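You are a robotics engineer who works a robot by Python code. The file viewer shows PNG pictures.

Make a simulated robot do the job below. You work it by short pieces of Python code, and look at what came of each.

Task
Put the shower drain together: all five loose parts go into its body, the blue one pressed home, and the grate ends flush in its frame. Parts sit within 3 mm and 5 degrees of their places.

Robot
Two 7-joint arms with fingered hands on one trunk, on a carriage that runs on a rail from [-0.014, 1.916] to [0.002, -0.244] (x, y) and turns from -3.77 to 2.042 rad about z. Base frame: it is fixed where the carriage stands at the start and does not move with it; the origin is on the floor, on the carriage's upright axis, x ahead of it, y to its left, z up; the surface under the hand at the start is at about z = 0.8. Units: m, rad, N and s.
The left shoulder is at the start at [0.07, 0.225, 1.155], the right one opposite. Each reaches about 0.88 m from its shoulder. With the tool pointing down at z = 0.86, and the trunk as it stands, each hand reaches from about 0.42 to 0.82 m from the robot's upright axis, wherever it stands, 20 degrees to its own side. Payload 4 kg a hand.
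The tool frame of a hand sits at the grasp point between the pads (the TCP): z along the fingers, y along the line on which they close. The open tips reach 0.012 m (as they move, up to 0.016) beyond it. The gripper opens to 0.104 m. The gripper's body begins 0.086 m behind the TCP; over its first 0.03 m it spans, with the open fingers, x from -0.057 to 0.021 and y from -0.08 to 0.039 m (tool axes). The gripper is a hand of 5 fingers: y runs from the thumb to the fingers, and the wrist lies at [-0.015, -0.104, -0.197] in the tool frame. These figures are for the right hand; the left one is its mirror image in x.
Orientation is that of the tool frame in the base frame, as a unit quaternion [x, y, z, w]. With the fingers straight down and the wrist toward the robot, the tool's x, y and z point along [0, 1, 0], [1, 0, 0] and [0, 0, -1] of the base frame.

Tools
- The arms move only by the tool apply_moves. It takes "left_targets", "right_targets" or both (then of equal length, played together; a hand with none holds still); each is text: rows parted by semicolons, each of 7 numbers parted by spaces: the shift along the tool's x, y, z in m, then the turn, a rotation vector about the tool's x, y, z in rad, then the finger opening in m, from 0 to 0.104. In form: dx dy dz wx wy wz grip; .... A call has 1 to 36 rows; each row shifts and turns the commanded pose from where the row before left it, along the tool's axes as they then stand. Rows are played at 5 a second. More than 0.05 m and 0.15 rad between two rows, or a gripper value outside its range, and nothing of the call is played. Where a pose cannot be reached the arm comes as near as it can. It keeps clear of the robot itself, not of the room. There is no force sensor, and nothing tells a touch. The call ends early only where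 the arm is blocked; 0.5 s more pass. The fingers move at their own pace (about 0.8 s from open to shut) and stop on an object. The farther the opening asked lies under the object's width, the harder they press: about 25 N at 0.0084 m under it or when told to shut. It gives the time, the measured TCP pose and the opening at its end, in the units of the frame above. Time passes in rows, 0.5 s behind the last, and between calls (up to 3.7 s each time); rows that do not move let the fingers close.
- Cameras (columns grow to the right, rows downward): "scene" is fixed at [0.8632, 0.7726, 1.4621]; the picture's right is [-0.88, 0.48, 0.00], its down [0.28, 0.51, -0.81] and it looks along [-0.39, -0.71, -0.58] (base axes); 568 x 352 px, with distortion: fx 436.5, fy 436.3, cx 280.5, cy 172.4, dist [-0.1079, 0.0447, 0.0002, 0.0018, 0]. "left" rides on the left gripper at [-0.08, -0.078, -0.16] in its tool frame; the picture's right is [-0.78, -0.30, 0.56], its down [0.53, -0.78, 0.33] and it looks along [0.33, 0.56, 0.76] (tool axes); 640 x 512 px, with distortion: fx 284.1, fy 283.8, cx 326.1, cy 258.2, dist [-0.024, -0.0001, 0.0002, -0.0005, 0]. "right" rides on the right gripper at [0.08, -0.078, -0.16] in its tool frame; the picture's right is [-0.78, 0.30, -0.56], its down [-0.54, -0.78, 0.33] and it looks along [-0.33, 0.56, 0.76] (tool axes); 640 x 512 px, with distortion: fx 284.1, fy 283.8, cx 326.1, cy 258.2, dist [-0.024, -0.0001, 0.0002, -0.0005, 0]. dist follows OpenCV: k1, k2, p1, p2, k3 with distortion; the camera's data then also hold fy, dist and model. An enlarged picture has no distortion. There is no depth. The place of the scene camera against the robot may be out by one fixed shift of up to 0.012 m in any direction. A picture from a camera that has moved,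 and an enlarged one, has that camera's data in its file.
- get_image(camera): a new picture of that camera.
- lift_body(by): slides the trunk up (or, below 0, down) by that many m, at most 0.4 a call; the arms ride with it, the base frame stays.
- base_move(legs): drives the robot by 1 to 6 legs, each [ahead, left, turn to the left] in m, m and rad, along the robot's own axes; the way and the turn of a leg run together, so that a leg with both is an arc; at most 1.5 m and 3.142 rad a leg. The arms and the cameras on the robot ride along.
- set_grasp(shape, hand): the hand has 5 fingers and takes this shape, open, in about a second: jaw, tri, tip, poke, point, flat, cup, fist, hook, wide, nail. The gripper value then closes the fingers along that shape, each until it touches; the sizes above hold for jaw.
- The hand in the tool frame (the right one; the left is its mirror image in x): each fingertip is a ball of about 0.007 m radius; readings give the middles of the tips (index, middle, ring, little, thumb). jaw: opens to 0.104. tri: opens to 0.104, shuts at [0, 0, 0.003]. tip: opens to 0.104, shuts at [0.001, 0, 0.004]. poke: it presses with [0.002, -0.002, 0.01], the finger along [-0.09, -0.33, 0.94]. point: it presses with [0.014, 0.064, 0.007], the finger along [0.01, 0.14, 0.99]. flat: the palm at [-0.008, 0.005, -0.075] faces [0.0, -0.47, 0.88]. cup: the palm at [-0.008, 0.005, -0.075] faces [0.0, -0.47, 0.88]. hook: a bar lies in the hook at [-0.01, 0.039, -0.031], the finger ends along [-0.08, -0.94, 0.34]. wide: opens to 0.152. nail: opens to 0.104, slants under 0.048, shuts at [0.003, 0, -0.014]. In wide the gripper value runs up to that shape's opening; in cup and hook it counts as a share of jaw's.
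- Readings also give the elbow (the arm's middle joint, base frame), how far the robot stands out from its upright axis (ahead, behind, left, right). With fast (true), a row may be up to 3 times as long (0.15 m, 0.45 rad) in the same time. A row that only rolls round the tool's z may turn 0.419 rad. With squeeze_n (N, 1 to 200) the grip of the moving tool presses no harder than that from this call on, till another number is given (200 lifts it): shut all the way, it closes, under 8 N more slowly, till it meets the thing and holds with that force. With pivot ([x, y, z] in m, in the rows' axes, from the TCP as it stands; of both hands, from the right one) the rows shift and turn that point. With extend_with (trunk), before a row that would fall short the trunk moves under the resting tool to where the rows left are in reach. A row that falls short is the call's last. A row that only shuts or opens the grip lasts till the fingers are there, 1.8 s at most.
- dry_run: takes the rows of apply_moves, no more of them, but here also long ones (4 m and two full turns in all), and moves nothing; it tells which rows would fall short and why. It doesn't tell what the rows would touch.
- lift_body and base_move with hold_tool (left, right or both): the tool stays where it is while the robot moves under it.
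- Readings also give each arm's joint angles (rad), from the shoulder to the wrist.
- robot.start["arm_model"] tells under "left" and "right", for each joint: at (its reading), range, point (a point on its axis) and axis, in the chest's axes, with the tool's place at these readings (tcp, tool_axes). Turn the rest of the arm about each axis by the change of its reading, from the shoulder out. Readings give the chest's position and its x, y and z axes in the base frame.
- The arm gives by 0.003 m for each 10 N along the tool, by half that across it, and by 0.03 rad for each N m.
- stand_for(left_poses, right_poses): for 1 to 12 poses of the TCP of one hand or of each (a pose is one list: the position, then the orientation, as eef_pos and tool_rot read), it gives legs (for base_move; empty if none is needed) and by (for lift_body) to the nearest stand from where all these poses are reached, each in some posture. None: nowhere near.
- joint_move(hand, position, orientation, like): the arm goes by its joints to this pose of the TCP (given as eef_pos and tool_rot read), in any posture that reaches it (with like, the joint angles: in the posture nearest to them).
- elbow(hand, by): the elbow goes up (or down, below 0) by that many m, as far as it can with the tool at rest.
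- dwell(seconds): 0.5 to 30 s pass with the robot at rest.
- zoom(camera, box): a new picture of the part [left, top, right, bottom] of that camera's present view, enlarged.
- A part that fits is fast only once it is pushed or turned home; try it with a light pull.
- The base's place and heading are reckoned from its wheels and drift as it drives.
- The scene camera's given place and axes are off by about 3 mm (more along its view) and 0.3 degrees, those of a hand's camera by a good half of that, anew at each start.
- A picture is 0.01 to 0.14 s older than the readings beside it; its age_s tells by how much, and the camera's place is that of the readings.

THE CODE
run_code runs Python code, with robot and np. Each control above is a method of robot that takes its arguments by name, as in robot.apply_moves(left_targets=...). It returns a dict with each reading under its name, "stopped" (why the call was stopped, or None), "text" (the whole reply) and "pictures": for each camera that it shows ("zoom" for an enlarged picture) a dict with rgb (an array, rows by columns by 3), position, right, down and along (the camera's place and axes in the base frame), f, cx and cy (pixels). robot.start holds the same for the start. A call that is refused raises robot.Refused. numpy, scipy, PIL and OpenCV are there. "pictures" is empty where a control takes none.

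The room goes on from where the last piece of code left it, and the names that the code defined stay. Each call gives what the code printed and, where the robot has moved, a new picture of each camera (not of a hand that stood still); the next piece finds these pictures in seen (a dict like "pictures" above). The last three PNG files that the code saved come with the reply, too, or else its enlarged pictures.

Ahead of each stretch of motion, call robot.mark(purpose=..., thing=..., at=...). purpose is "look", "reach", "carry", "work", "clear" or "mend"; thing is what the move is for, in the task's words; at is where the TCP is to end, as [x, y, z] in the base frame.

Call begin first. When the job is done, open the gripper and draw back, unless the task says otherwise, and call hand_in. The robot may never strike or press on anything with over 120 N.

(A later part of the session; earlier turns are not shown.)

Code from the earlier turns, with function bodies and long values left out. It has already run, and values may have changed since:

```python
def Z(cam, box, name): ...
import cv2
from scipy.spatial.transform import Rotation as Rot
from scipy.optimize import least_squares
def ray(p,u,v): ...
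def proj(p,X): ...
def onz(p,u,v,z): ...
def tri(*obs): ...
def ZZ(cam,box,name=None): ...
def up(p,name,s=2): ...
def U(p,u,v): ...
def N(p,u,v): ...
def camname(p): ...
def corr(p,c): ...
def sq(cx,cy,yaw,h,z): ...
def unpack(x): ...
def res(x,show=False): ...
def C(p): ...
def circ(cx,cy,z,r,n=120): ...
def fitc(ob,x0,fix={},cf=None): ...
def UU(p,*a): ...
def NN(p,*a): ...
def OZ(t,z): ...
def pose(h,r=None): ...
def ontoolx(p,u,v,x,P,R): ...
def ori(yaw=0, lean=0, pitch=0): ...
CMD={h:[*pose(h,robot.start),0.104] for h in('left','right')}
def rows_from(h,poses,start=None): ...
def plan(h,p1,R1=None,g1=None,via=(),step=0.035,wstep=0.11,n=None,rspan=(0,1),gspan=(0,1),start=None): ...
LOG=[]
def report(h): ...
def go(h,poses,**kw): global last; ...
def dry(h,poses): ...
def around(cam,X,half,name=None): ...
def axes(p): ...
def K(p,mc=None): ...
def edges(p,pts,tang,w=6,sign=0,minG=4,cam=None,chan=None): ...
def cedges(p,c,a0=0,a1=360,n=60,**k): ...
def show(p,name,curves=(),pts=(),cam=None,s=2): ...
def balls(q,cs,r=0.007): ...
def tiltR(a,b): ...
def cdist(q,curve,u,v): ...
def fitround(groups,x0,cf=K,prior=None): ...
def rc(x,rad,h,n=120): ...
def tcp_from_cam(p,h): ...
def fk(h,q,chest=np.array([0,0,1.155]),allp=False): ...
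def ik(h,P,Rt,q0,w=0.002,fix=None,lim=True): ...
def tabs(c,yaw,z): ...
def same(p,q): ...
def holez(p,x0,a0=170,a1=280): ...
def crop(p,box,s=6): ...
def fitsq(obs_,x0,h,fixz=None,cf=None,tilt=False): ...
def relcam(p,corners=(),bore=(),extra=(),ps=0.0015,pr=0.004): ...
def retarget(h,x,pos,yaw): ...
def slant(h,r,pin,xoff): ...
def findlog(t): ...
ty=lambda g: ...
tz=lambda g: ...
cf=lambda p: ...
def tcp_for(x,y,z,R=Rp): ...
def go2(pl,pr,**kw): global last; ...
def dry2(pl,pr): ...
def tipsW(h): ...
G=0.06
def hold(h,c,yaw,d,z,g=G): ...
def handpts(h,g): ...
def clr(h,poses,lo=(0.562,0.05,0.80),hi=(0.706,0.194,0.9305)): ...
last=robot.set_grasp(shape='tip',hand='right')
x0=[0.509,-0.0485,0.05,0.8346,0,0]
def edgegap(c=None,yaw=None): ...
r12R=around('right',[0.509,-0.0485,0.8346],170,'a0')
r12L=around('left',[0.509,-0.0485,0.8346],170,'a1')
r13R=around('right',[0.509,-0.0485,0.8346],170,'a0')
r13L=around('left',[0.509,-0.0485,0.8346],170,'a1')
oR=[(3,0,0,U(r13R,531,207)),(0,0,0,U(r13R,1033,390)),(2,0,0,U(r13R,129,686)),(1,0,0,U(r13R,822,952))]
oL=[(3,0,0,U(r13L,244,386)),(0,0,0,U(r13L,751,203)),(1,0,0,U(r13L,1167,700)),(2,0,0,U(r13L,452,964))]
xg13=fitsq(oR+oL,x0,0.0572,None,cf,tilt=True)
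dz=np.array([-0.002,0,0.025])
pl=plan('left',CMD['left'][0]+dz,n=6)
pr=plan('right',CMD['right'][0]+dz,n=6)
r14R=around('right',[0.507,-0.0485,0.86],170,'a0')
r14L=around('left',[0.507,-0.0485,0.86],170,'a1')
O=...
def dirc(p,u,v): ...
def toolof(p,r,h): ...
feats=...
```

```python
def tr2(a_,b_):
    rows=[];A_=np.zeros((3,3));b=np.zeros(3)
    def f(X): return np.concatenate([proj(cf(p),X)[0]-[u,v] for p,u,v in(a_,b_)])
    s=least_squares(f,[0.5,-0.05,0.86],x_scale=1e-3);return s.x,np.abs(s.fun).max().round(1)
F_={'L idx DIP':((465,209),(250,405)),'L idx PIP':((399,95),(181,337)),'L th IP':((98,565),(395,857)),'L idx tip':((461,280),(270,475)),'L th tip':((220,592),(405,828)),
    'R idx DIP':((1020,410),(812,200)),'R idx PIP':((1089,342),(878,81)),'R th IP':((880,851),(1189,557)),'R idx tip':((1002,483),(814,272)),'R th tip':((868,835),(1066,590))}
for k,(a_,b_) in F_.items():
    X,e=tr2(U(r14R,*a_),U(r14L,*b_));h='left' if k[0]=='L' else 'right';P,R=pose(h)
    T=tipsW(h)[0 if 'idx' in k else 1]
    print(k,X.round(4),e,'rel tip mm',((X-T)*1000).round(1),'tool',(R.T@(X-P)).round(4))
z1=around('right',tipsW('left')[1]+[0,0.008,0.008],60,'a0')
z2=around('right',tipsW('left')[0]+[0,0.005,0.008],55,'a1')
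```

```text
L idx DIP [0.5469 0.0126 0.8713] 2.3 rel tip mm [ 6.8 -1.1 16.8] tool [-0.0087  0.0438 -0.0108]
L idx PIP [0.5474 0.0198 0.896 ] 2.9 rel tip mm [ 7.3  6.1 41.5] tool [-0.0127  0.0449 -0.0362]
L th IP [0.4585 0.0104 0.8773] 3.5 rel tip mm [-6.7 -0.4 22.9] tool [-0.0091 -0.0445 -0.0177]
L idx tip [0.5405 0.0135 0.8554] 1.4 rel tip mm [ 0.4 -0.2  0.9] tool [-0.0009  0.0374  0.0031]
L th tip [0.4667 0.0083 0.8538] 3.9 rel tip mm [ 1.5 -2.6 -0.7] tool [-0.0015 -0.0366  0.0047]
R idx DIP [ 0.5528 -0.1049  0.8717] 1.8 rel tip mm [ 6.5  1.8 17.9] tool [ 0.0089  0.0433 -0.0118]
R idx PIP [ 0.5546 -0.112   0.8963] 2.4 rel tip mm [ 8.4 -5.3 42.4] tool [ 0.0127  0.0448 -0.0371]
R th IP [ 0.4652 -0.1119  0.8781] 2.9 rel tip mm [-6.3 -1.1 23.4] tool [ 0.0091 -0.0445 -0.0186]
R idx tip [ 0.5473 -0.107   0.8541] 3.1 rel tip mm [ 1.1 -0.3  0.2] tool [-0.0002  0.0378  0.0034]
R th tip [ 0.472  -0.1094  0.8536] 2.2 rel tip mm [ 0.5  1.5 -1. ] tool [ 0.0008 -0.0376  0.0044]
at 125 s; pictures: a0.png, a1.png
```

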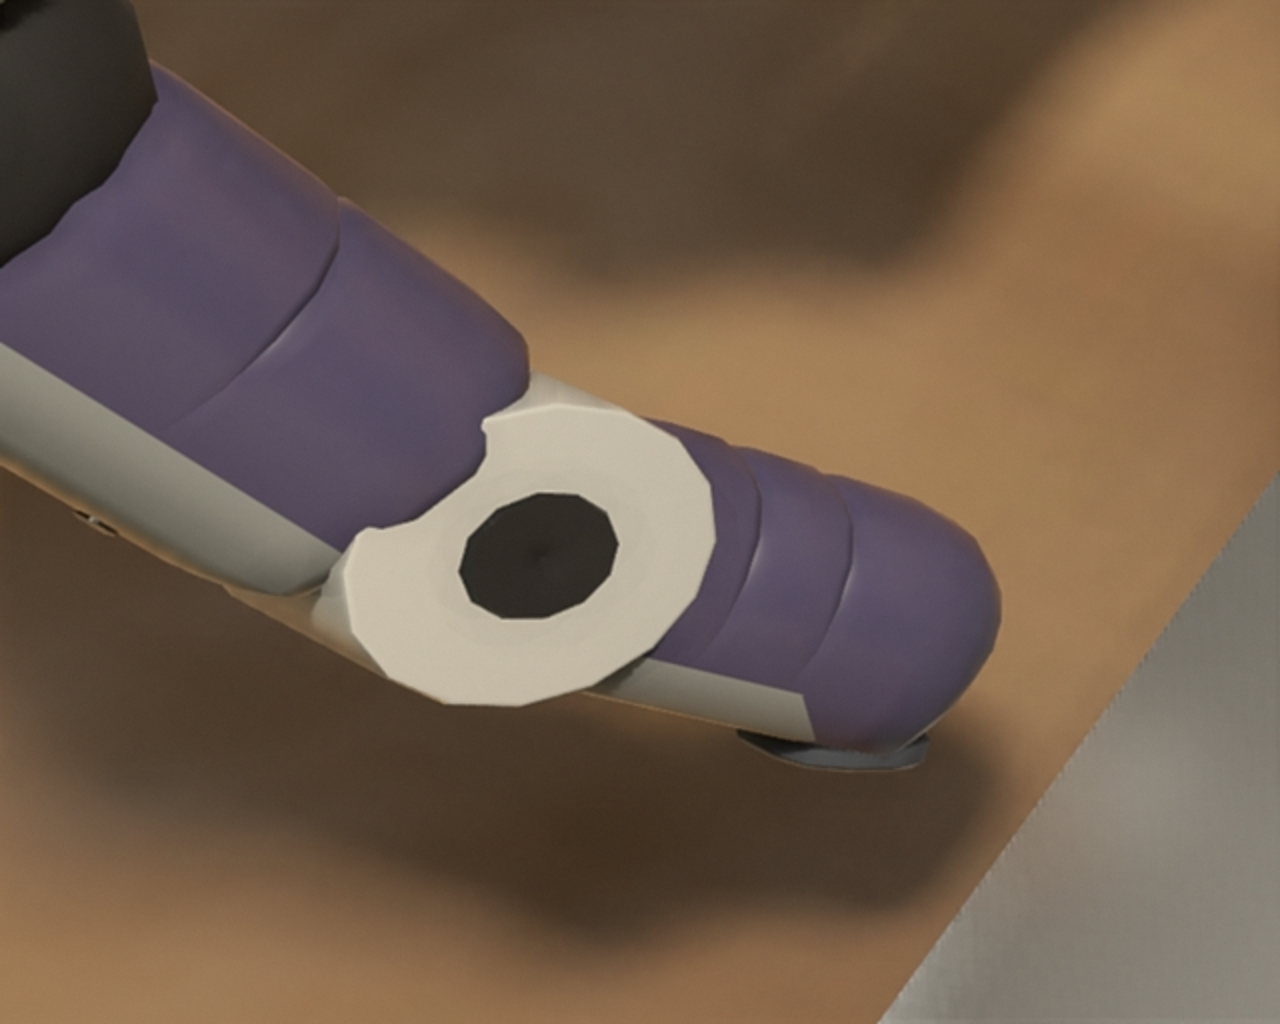

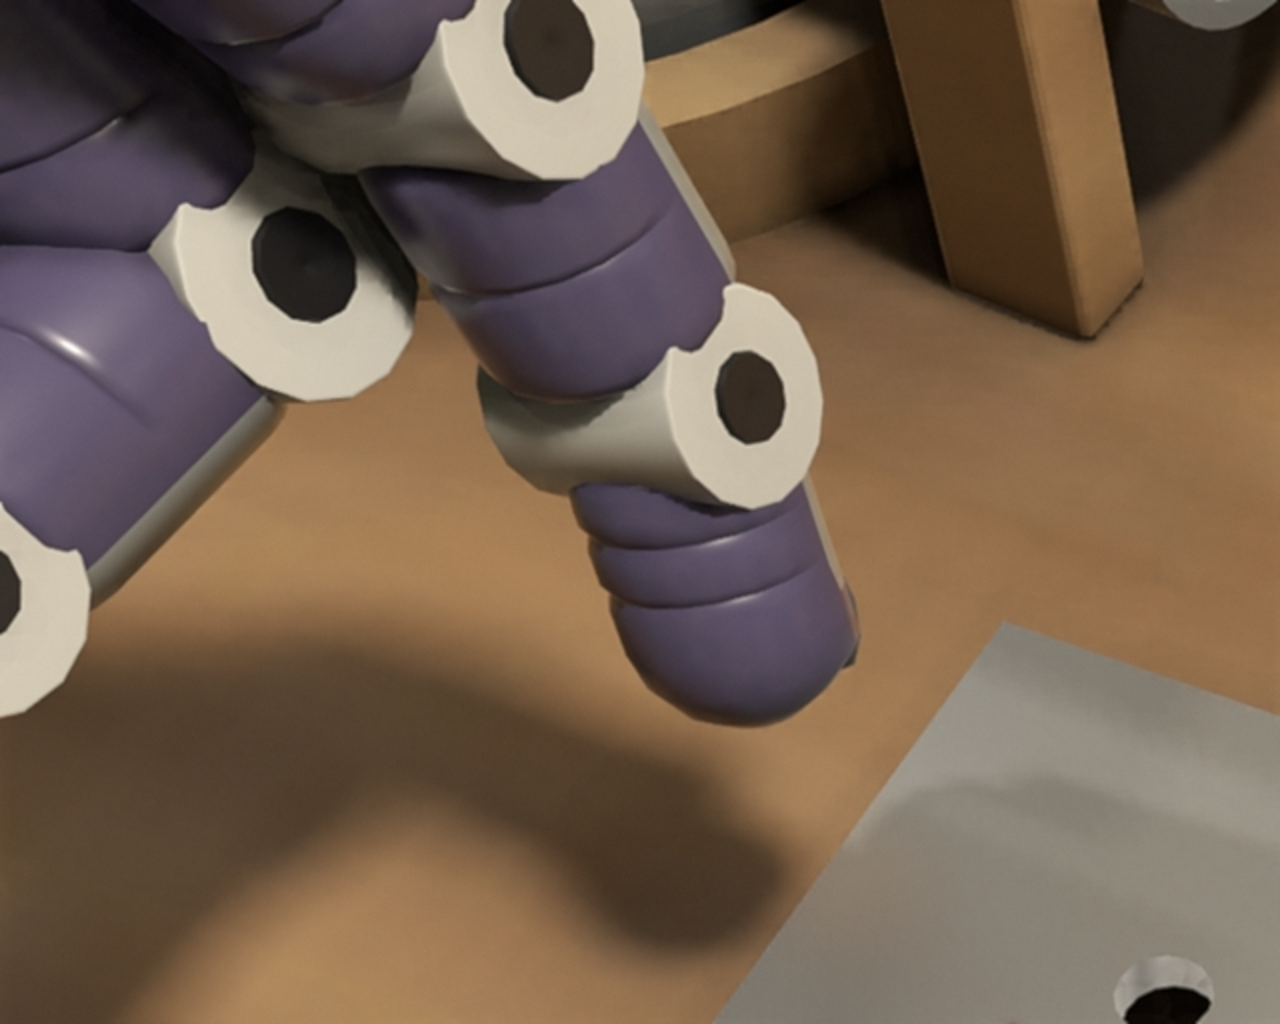

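```python
LEAN=32
def hold(h,c,yaw,d,z,g=G):
    s=1 if h=='left' else -1;a=np.radians(yaw)
    return (np.array([c[0]-s*d*np.sin(a),c[1]+s*d*np.cos(a),z]),ori(yaw,-s*LEAN),g)
GY=4.2;cL=np.array([0.5080,-0.0516]);cR=np.array([0.5070,-0.0525]);zL=0.8293;zR=0.8281
PP={}
for h,c,z in(('left',cL,zL),('right',cR,zR)):
    a1=hold(h,c,GY,0.0715,z+0.001);v1=hold(h,c,GY,0.075,0.856);v2=hold(h,c,GY,0.075,z+0.006);a2=hold(h,c,GY,0.058,z)
    p1=plan(h,a1[0],a1[1],G,via=[v1[0],v2[0]],n=6,rspan=(0,0.7))
    p2=plan(h,a2[0],a2[1],G,via=[hold(h,c,GY,0.069,z)[0]],n=6,start=list(a1))
    PP[h]=p1+p2
    s=1 if h=='left' else -1
    print(h,[(round(float(s*(q[1]-c[1])*1000),1),round(float(q[2]*1000),1)) for q,_,_ in PP[h]])
print(clr('left',PP['left']))
robot.mark(purpose='mend',thing='grate',at=PP['left'][-1][0].round(4).tolist())
go2(PP['left'],PP['right']);edgegap((cL+cR)/2,GY)
r15R=around('right',[0.508,-0.052,0.8346],170,'a0')
r15L=around('left',[0.508,-0.052,0.8346],170,'a1')
```

```text
left [(67.0, 857.2), (71.3, 852.2), (73.1, 845.7), (73.4, 839.0), (72.3, 832.3), (71.3, 830.3), (70.4, 830.0), (67.5, 829.6), (64.6, 829.4), (61.7, 829.3), (58.8, 829.3), (57.8, 829.3)]
right [(61.5, 856.0), (68.0, 852.7), (71.8, 846.3), (73.2, 838.9), (72.3, 831.4), (71.3, 829.1), (70.4, 828.8), (67.5, 828.4), (64.6, 828.2), (61.7, 828.1), (58.8, 828.1), (57.8, 828.1)]
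[22. 18. 15. 13. 14. 15. 16. 19. 22. 22. 22. 22.]
t 128.0 stopped None n 12 chest [-0.0003, 0.0004, 1.1557]
left pos [0.5055 0.0105 0.8294] err mm [1.7 4.3 0.1] rot err [0.005  0.0018 0.0042] w 0.0645 tips [[0.001, 0.0368, 0.0039], [0.0092, -0.0037, -0.0468], [0.0017, -0.0389, 0.0028]] elbow [0.2478, 0.3969, 0.9199]
right pos [ 0.5114 -0.1113  0.8286] err mm [ 0.2 -1.   0.5] rot err [-0.0095  0.0013 -0.0022] w 0.063 tips [[-0.0012, 0.038, 0.0047], [-0.009, -0.0039, -0.0473], [-0.0019, -0.038, 0.0036]] elbow [0.2474, -0.499, 1.0654]
left along [ 0.0394 -0.0363] across [0.0615 0.0623] z [0.8255 0.8262]
right along [ 0.0375 -0.0385] across [-0.058 -0.059] z [0.8239 0.8246]
at 128 s; pictures: scene, right, left, a0.png, a1.png
```

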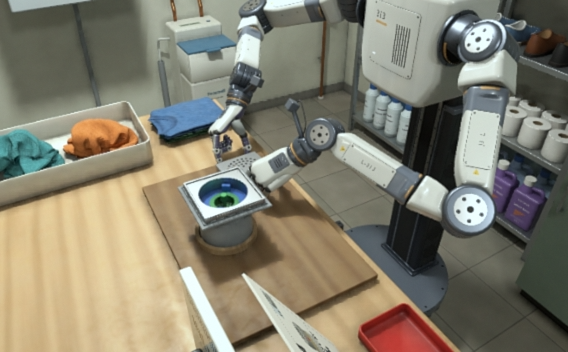

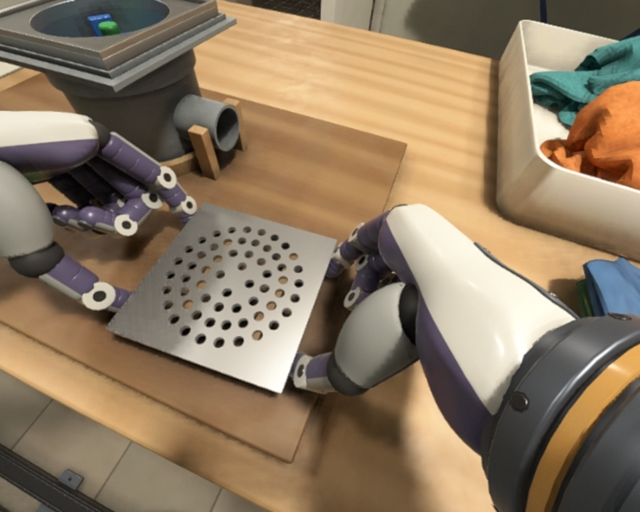

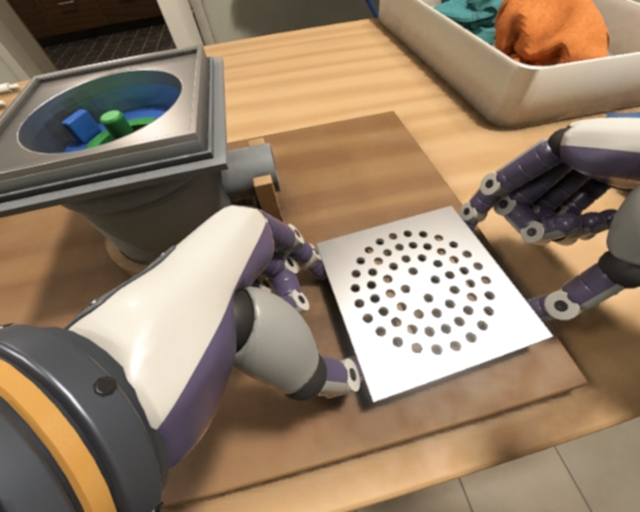

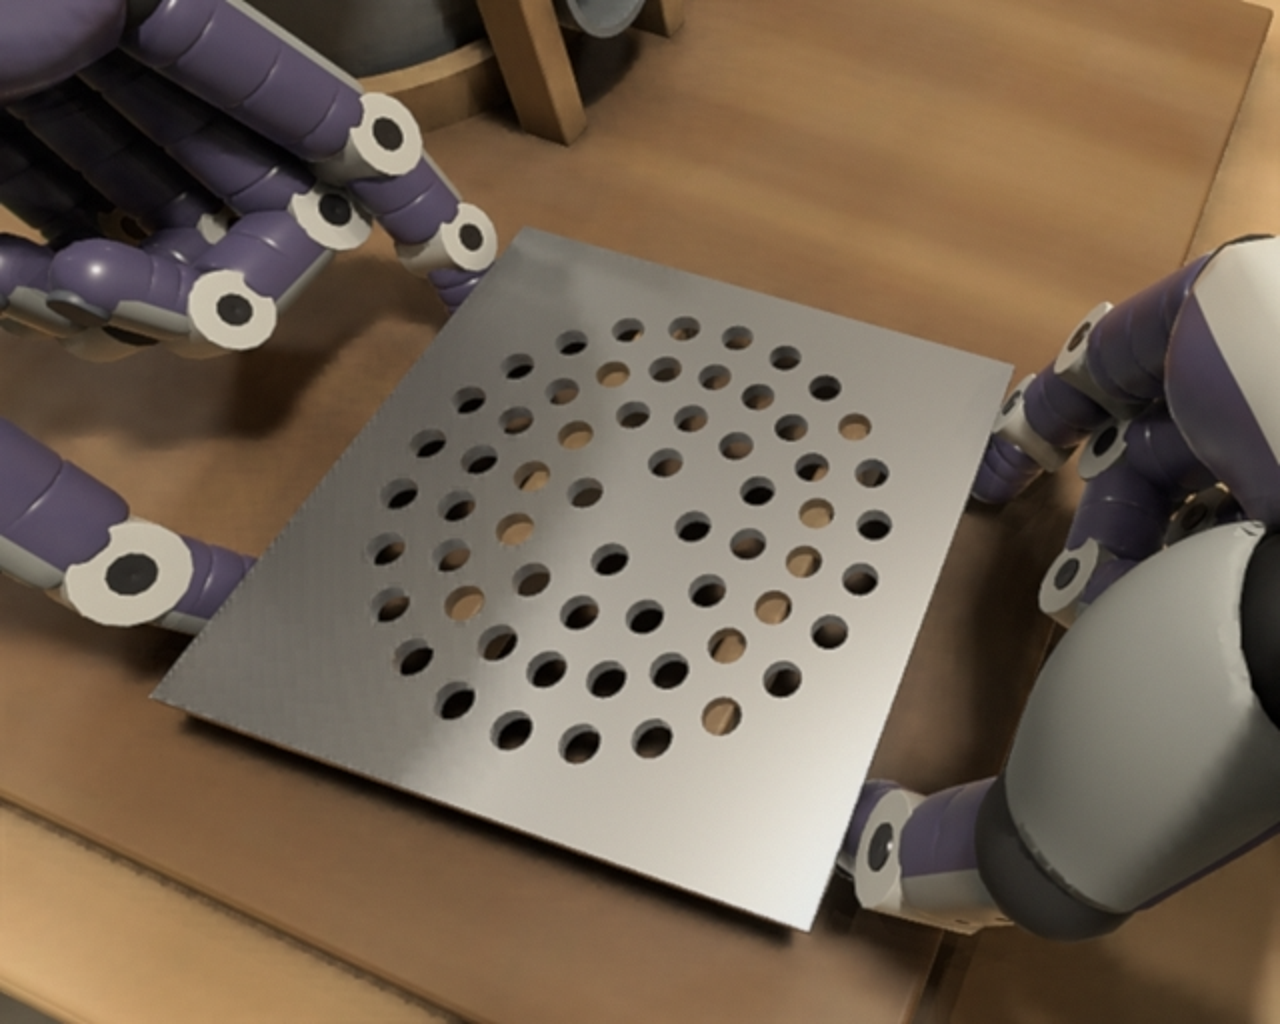

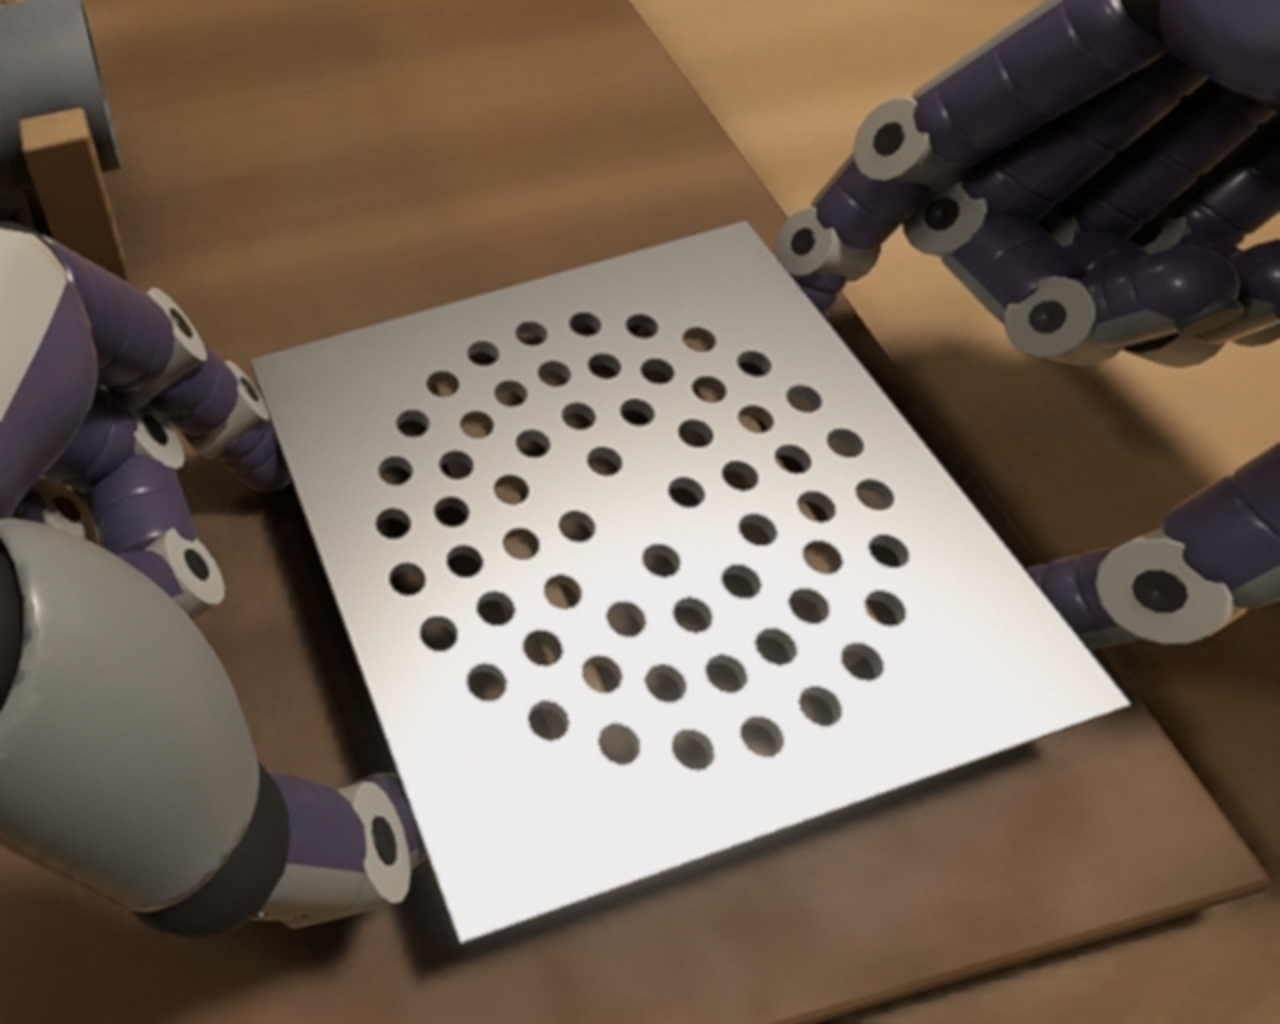

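```python
oR=[(3,0,0,U(r15R,524,227)),(0,0,0,U(r15R,1014,365)),(2,0,0,U(r15R,150,697)),(1,0,0,U(r15R,810,931))]
oL=[(3,0,0,U(r15L,251,361)),(0,0,0,U(r15L,746,222)),(1,0,0,U(r15L,1131,705)),(2,0,0,U(r15L,461,942))]
xR15=fitsq(oR,x0,0.0572,None,cf,tilt=True);xL15=fitsq(oL,x0,0.0572,None,cf,tilt=True)
def rel(h,x):
    # fingertip centres in the plate's frame (top face z=0), from that hand's own camera
    Ro=tiltR(x[4],x[5])@Rot.from_euler('z',x[2]).as_matrix()
    print(h,'tips in plate frame mm',((tipsW(h)-[x[0],x[1],x[3]])@Ro*1000).round(1).tolist())
rel('left',xL15);rel('right',xR15)
robot.mark(purpose='carry',thing='grate',at=hold('left',[0.6338,0.1219],0.36,0.058,0.940)[0].round(4).tolist())
dz=np.array([-0.002,0,0.020])
pl=plan('left',CMD['left'][0]+dz,n=6);pr=plan('right',CMD['right'][0]+dz,n=6)
go2(pl,pr)
r16R=around('right',[0.506,-0.051,0.855],170,'a0')
r16L=around('left',[0.506,-0.051,0.855],170,'a1')
r16S=around('scene',[0.52,-0.03,0.86],60,'a2')
```

```text
sq [ 0.5065 -0.051   0.0725  0.8354 -0.0003  0.0009] yaw deg 4.16 tilt [-0.02  0.05] rms 0.23
sq [ 0.5083 -0.0512  0.0691  0.8355  0.0037  0.0048] yaw deg 3.96 tilt [0.21 0.27] rms 0.14
left tips in plate frame mm [[38.3, 60.8, -10.0], [-37.4, 61.3, -9.7]]
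right tips in plate frame mm [[38.5, -59.1, -11.5], [-37.5, -60.2, -10.9]]
t 129.8 stopped None n 6 chest [-0.0001, 0.0004, 1.1552]
left pos [0.5054 0.0089 0.8471] err mm [ 3.6  2.7 -2.2] rot err [0.0053 0.0022 0.0055] w 0.055 tips [[0.0008, 0.0354, 0.0043], [0.0091, -0.0043, -0.05], [0.0021, -0.0364, 0.0035]] elbow [0.2557, 0.393, 0.925]
right pos [ 0.5109 -0.1119  0.847 ] err mm [ 1.7 -1.6 -1.1] rot err [-0.0051  0.0025 -0.0004] w 0.0632 tips [[0.0005, 0.0369, 0.0034], [-0.009, -0.0039, -0.0473], [0.0003, -0.0373, 0.0031]] elbow [0.2489, -0.5021, 1.0711]
at 130 s; pictures: scene, right, left, a0.png, a1.png, a2.png
```

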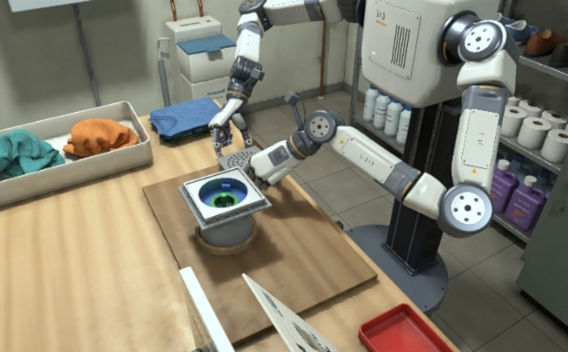

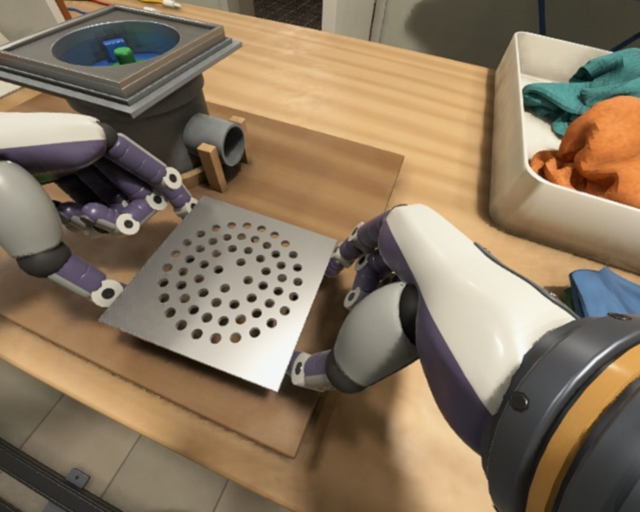

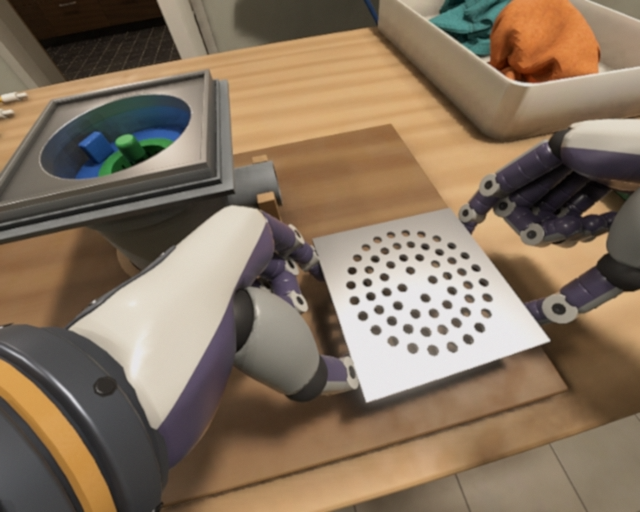

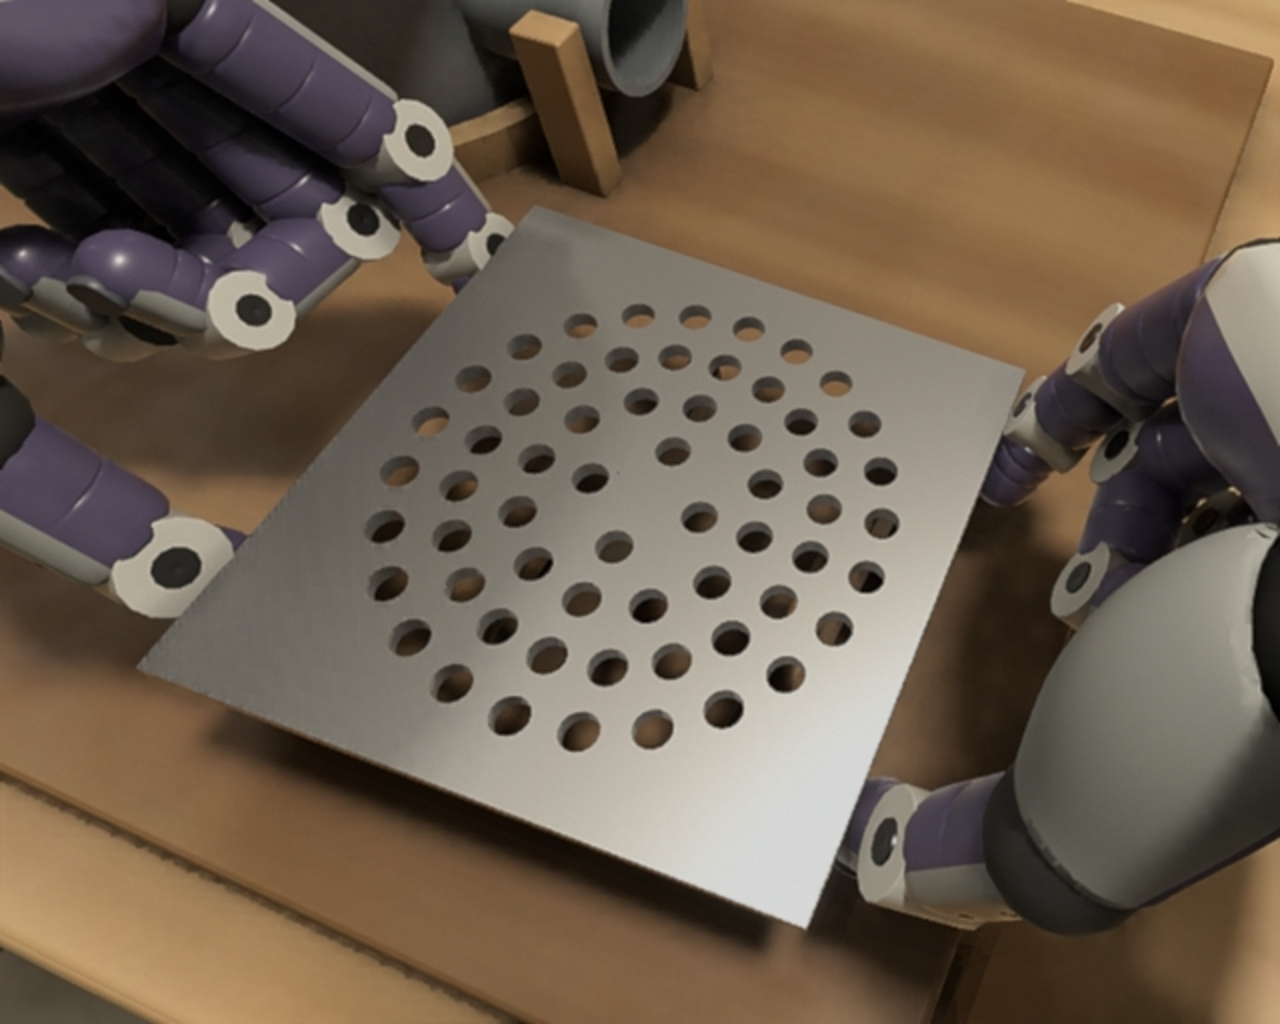

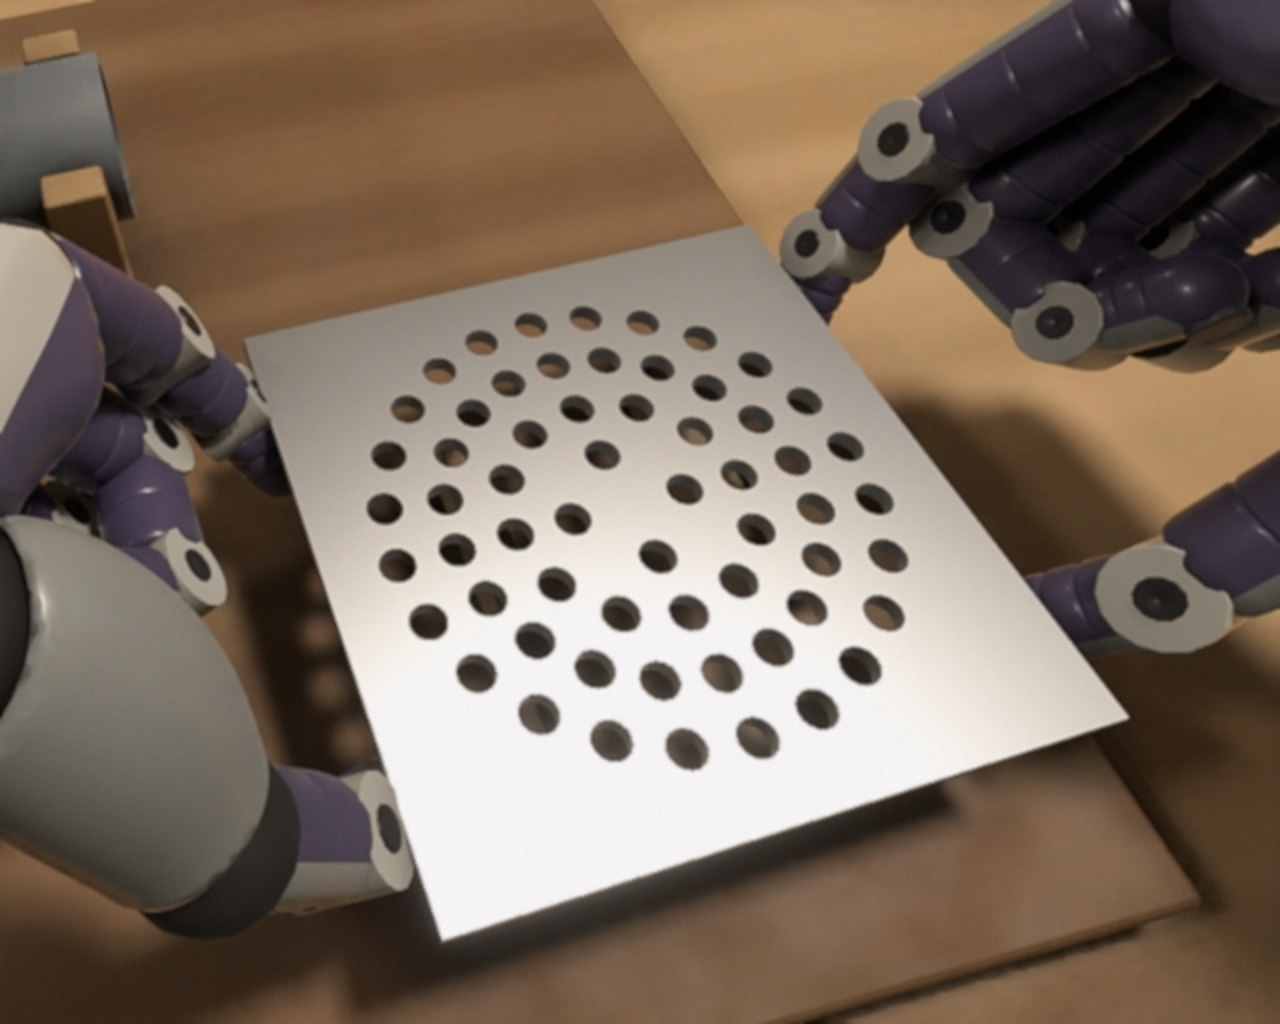

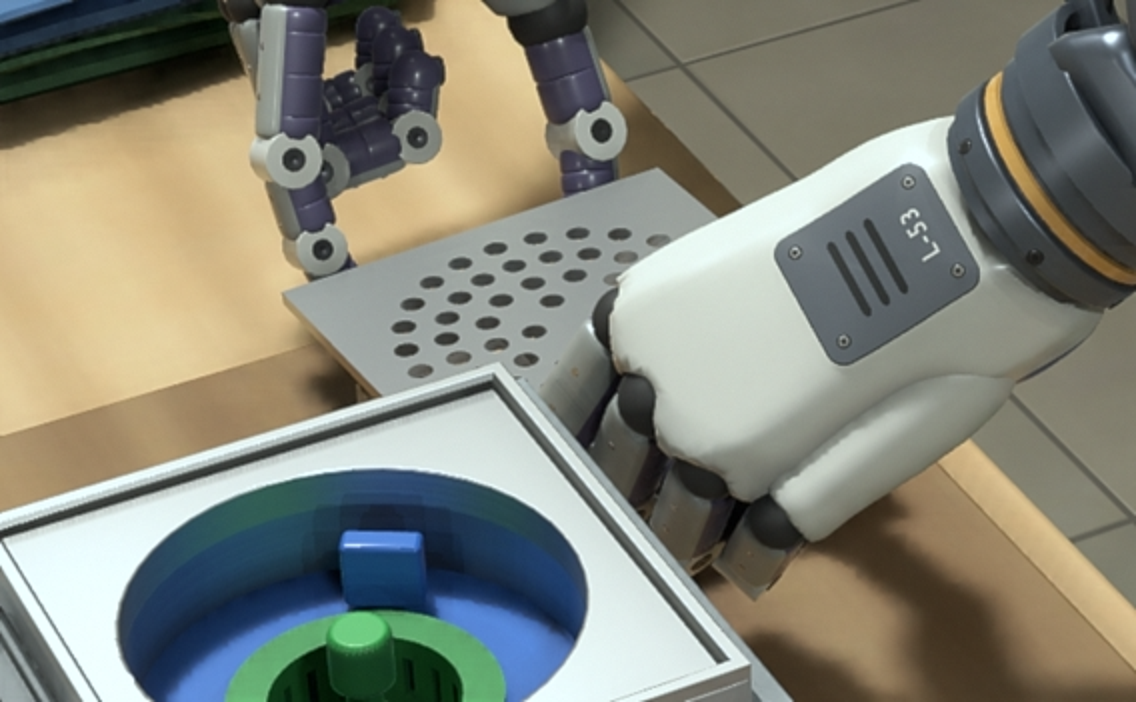

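```python
oR=[(3,0,0,U(r16R,534,206)),(0,0,0,U(r16R,1026,371)),(2,0,0,U(r16R,138,666)),(1,0,0,U(r16R,806,929))]
oL=[(3,0,0,U(r16L,245,340)),(0,0,0,U(r16L,747,226)),(1,0,0,U(r16L,1129,717)),(2,0,0,U(r16L,442,941))]
x1=[0.506,-0.051,0.07,0.855,0,0]
xR16=fitsq(oR,x1,0.0572,None,cf,tilt=True);xL16=fitsq(oL,x1,0.0572,None,cf,tilt=True)
rel('left',xL16);rel('right',xR16)
xb=fitsq(oR+oL+[(0,0,0,U(r16S,283,293)),(1,0,0,U(r16S,657,168))],x1,0.0572,None,cf,tilt=True)
print(last['left_fingertips'],last['right_fingertips'])
g=robot.get_image(camera='scene');print({k:v for k,v in g.items() if k not in('pictures',)})
```

```text
sq [ 0.507  -0.0503  0.054   0.8566  0.0591  0.0123] yaw deg 3.09 tilt [3.39 0.7 ] rms 0.5
sq [ 0.5063 -0.0493  0.0561  0.8571  0.0567  0.0185] yaw deg 3.21 tilt [3.25 1.06] rms 0.41
left tips in plate frame mm [[38.0, 56.5, -16.9], [-33.8, 56.4, -17.8]]
right tips in plate frame mm [[37.5, -59.5, -8.5], [-36.7, -61.2, -8.7]]
sq [ 0.5068 -0.0499  0.0556  0.8562  0.0557  0.0138] yaw deg 3.18 tilt [3.19 0.79] rms 1.0
[[0.0008, 0.0354, 0.0043], [0.0091, -0.0043, -0.05], [0.025, -0.0079, -0.0581], [0.0365, -0.0078, -0.0641], [0.0021, -0.0364, 0.0035]] [[0.0005, 0.0369, 0.0034], [-0.009, -0.0039, -0.0473], [-0.0251, -0.0066, -0.0551], [-0.0358, -0.008, -0.062], [0.0003, -0.0373, 0.0031]]
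{'stopped': None, 'text': 'taken', 'taken': ''}
at 130 s; pictures: none, as the robot has not moved
```

```python
r17R=around('right',[0.506,-0.051,0.855],170,'a0')
r17L=around('left',[0.506,-0.051,0.855],170,'a1')
for a_,b_ in((r16R,r17R),(r16L,r17L)):
    A_=cv2.cvtColor(a_['rgb'],cv2.COLOR_RGB2GRAY);B_=cv2.cvtColor(b_['rgb'],cv2.COLOR_RGB2GRAY)
    pts=cv2.goodFeaturesToTrack(A_,150,0.05,10);p2,st,_=cv2.calcOpticalFlowPyrLK(A_,B_,pts,None)
    d=np.linalg.norm((p2-pts)[:,0],axis=1);print('flow px',np.percentile(d,[50,90,100]).round(2),a_['cx'],b_['cx'])
print(robot.dry_run(left_targets='0 0 0 0 0 0 0.06',right_targets='0 0 0 0 0 0 0.06')['text'])
print(tipsW('left'),tipsW('right'))
```

```text
flow px [ 0.54  0.94 56.89] 492.7 492.7
flow px [0.03 0.05 0.12] 146.9 146.9
every row is in reach
left fingertips at the last pose, as now bent (base frame): [[0.539, 0.009, 0.844], [0.497, 0.041, 0.886], [0.493, 0.058, 0.884], [0.491, 0.071, 0.883], [0.468, 0.005, 0.844]]
right fingertips at the last pose, as now bent (base frame): [[0.547, -0.105, 0.846], [0.509, -0.143, 0.884], [0.507, -0.161, 0.883], [0.507, -0.174, 0.883], [0.472, -0.111, 0.846]]
[[0.5408 0.0101 0.843 ]
 [0.4691 0.006  0.8431]] [[ 0.5475 -0.107   0.8443]
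 [ 0.4736 -0.1127  0.8446]]
at 130 s; pictures: scene, a0.png, a1.png
```

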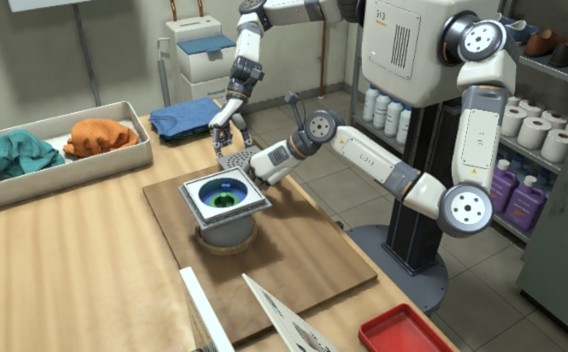

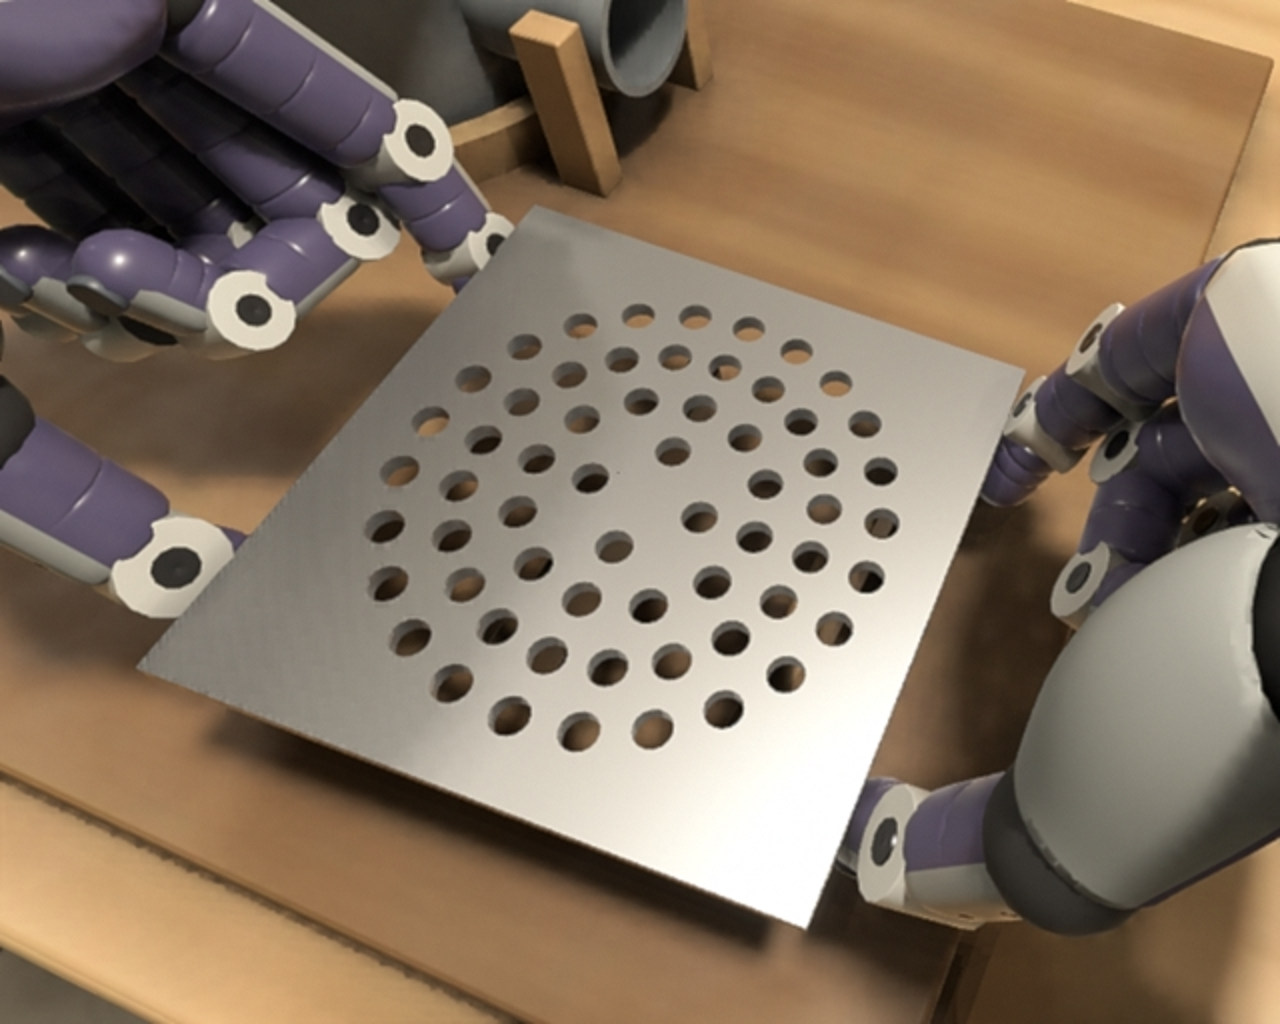

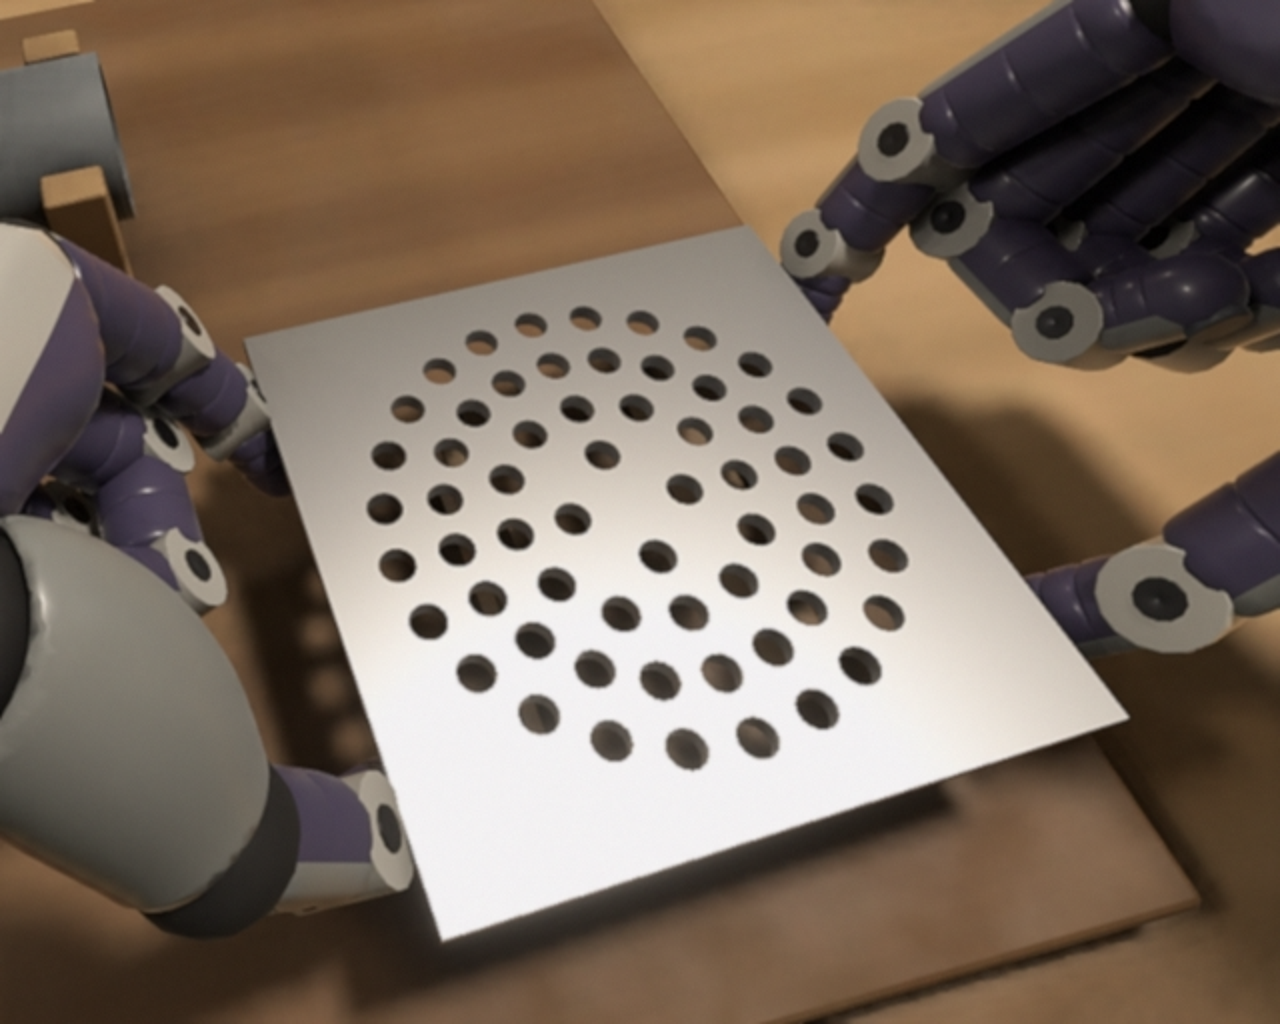

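```python
a=np.radians(3.5);ey=np.array([-np.sin(a),np.cos(a),0]);ez=np.array([0,0,1.])
def mv(h,d,early,n,k=3):
    # d along an eased line, 'early' added over the first k rows
    ps=plan(h,CMD[h][0]+d,n=n)
    return [(q+np.array(early)*min(1,(i+1)/k),Q,g) for i,(q,Q,g) in enumerate(ps)]
dz=np.array([-0.001,0,0.032])
pl=mv('left',dz,-0.0015*ey,7);pr=mv('right',dz,0.0015*ey+0.003*ez,7)
go2(pl,pr)
print(last['left_fingertips'],last['right_fingertips'])
r18R=around('right',[0.505,-0.050,0.891],170,'a0')
r18L=around('left',[0.505,-0.050,0.891],170,'a1')
```

```text
t 131.7 stopped None n 7 chest [0.0007, 0.0011, 1.154]
left pos [0.5031 0.0075 0.8788] err mm [ 2.3  2.8 -2.5] rot err [0.004  0.0008 0.0059] w 0.0562 tips [[0.0015, 0.0351, 0.0039], [0.0091, -0.0039, -0.0485], [0.0021, -0.0364, 0.0035]] elbow [0.2655, 0.3913, 0.9333]
right pos [ 0.5096 -0.111   0.8831] err mm [ 1.4 -2.2  0. ] rot err [-0.0055  0.0028 -0.0018] w 0.0614 tips [[0.0005, 0.0369, 0.0034], [-0.009, -0.0039, -0.0473], [0.0003, -0.0373, 0.0031]] elbow [0.249, -0.5076, 1.0854]
[[0.0015, 0.0351, 0.0039], [0.0091, -0.0039, -0.0485], [0.0249, -0.0071, -0.0568], [0.036, -0.0084, -0.0625], [0.0021, -0.0364, 0.0035]] [[0.0005, 0.0369, 0.0034], [-0.009, -0.0039, -0.0473], [-0.0251, -0.0066, -0.0551], [-0.0358, -0.008, -0.062], [0.0003, -0.0373, 0.0031]]
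at 132 s; pictures: scene, right, left, a0.png, a1.png
```

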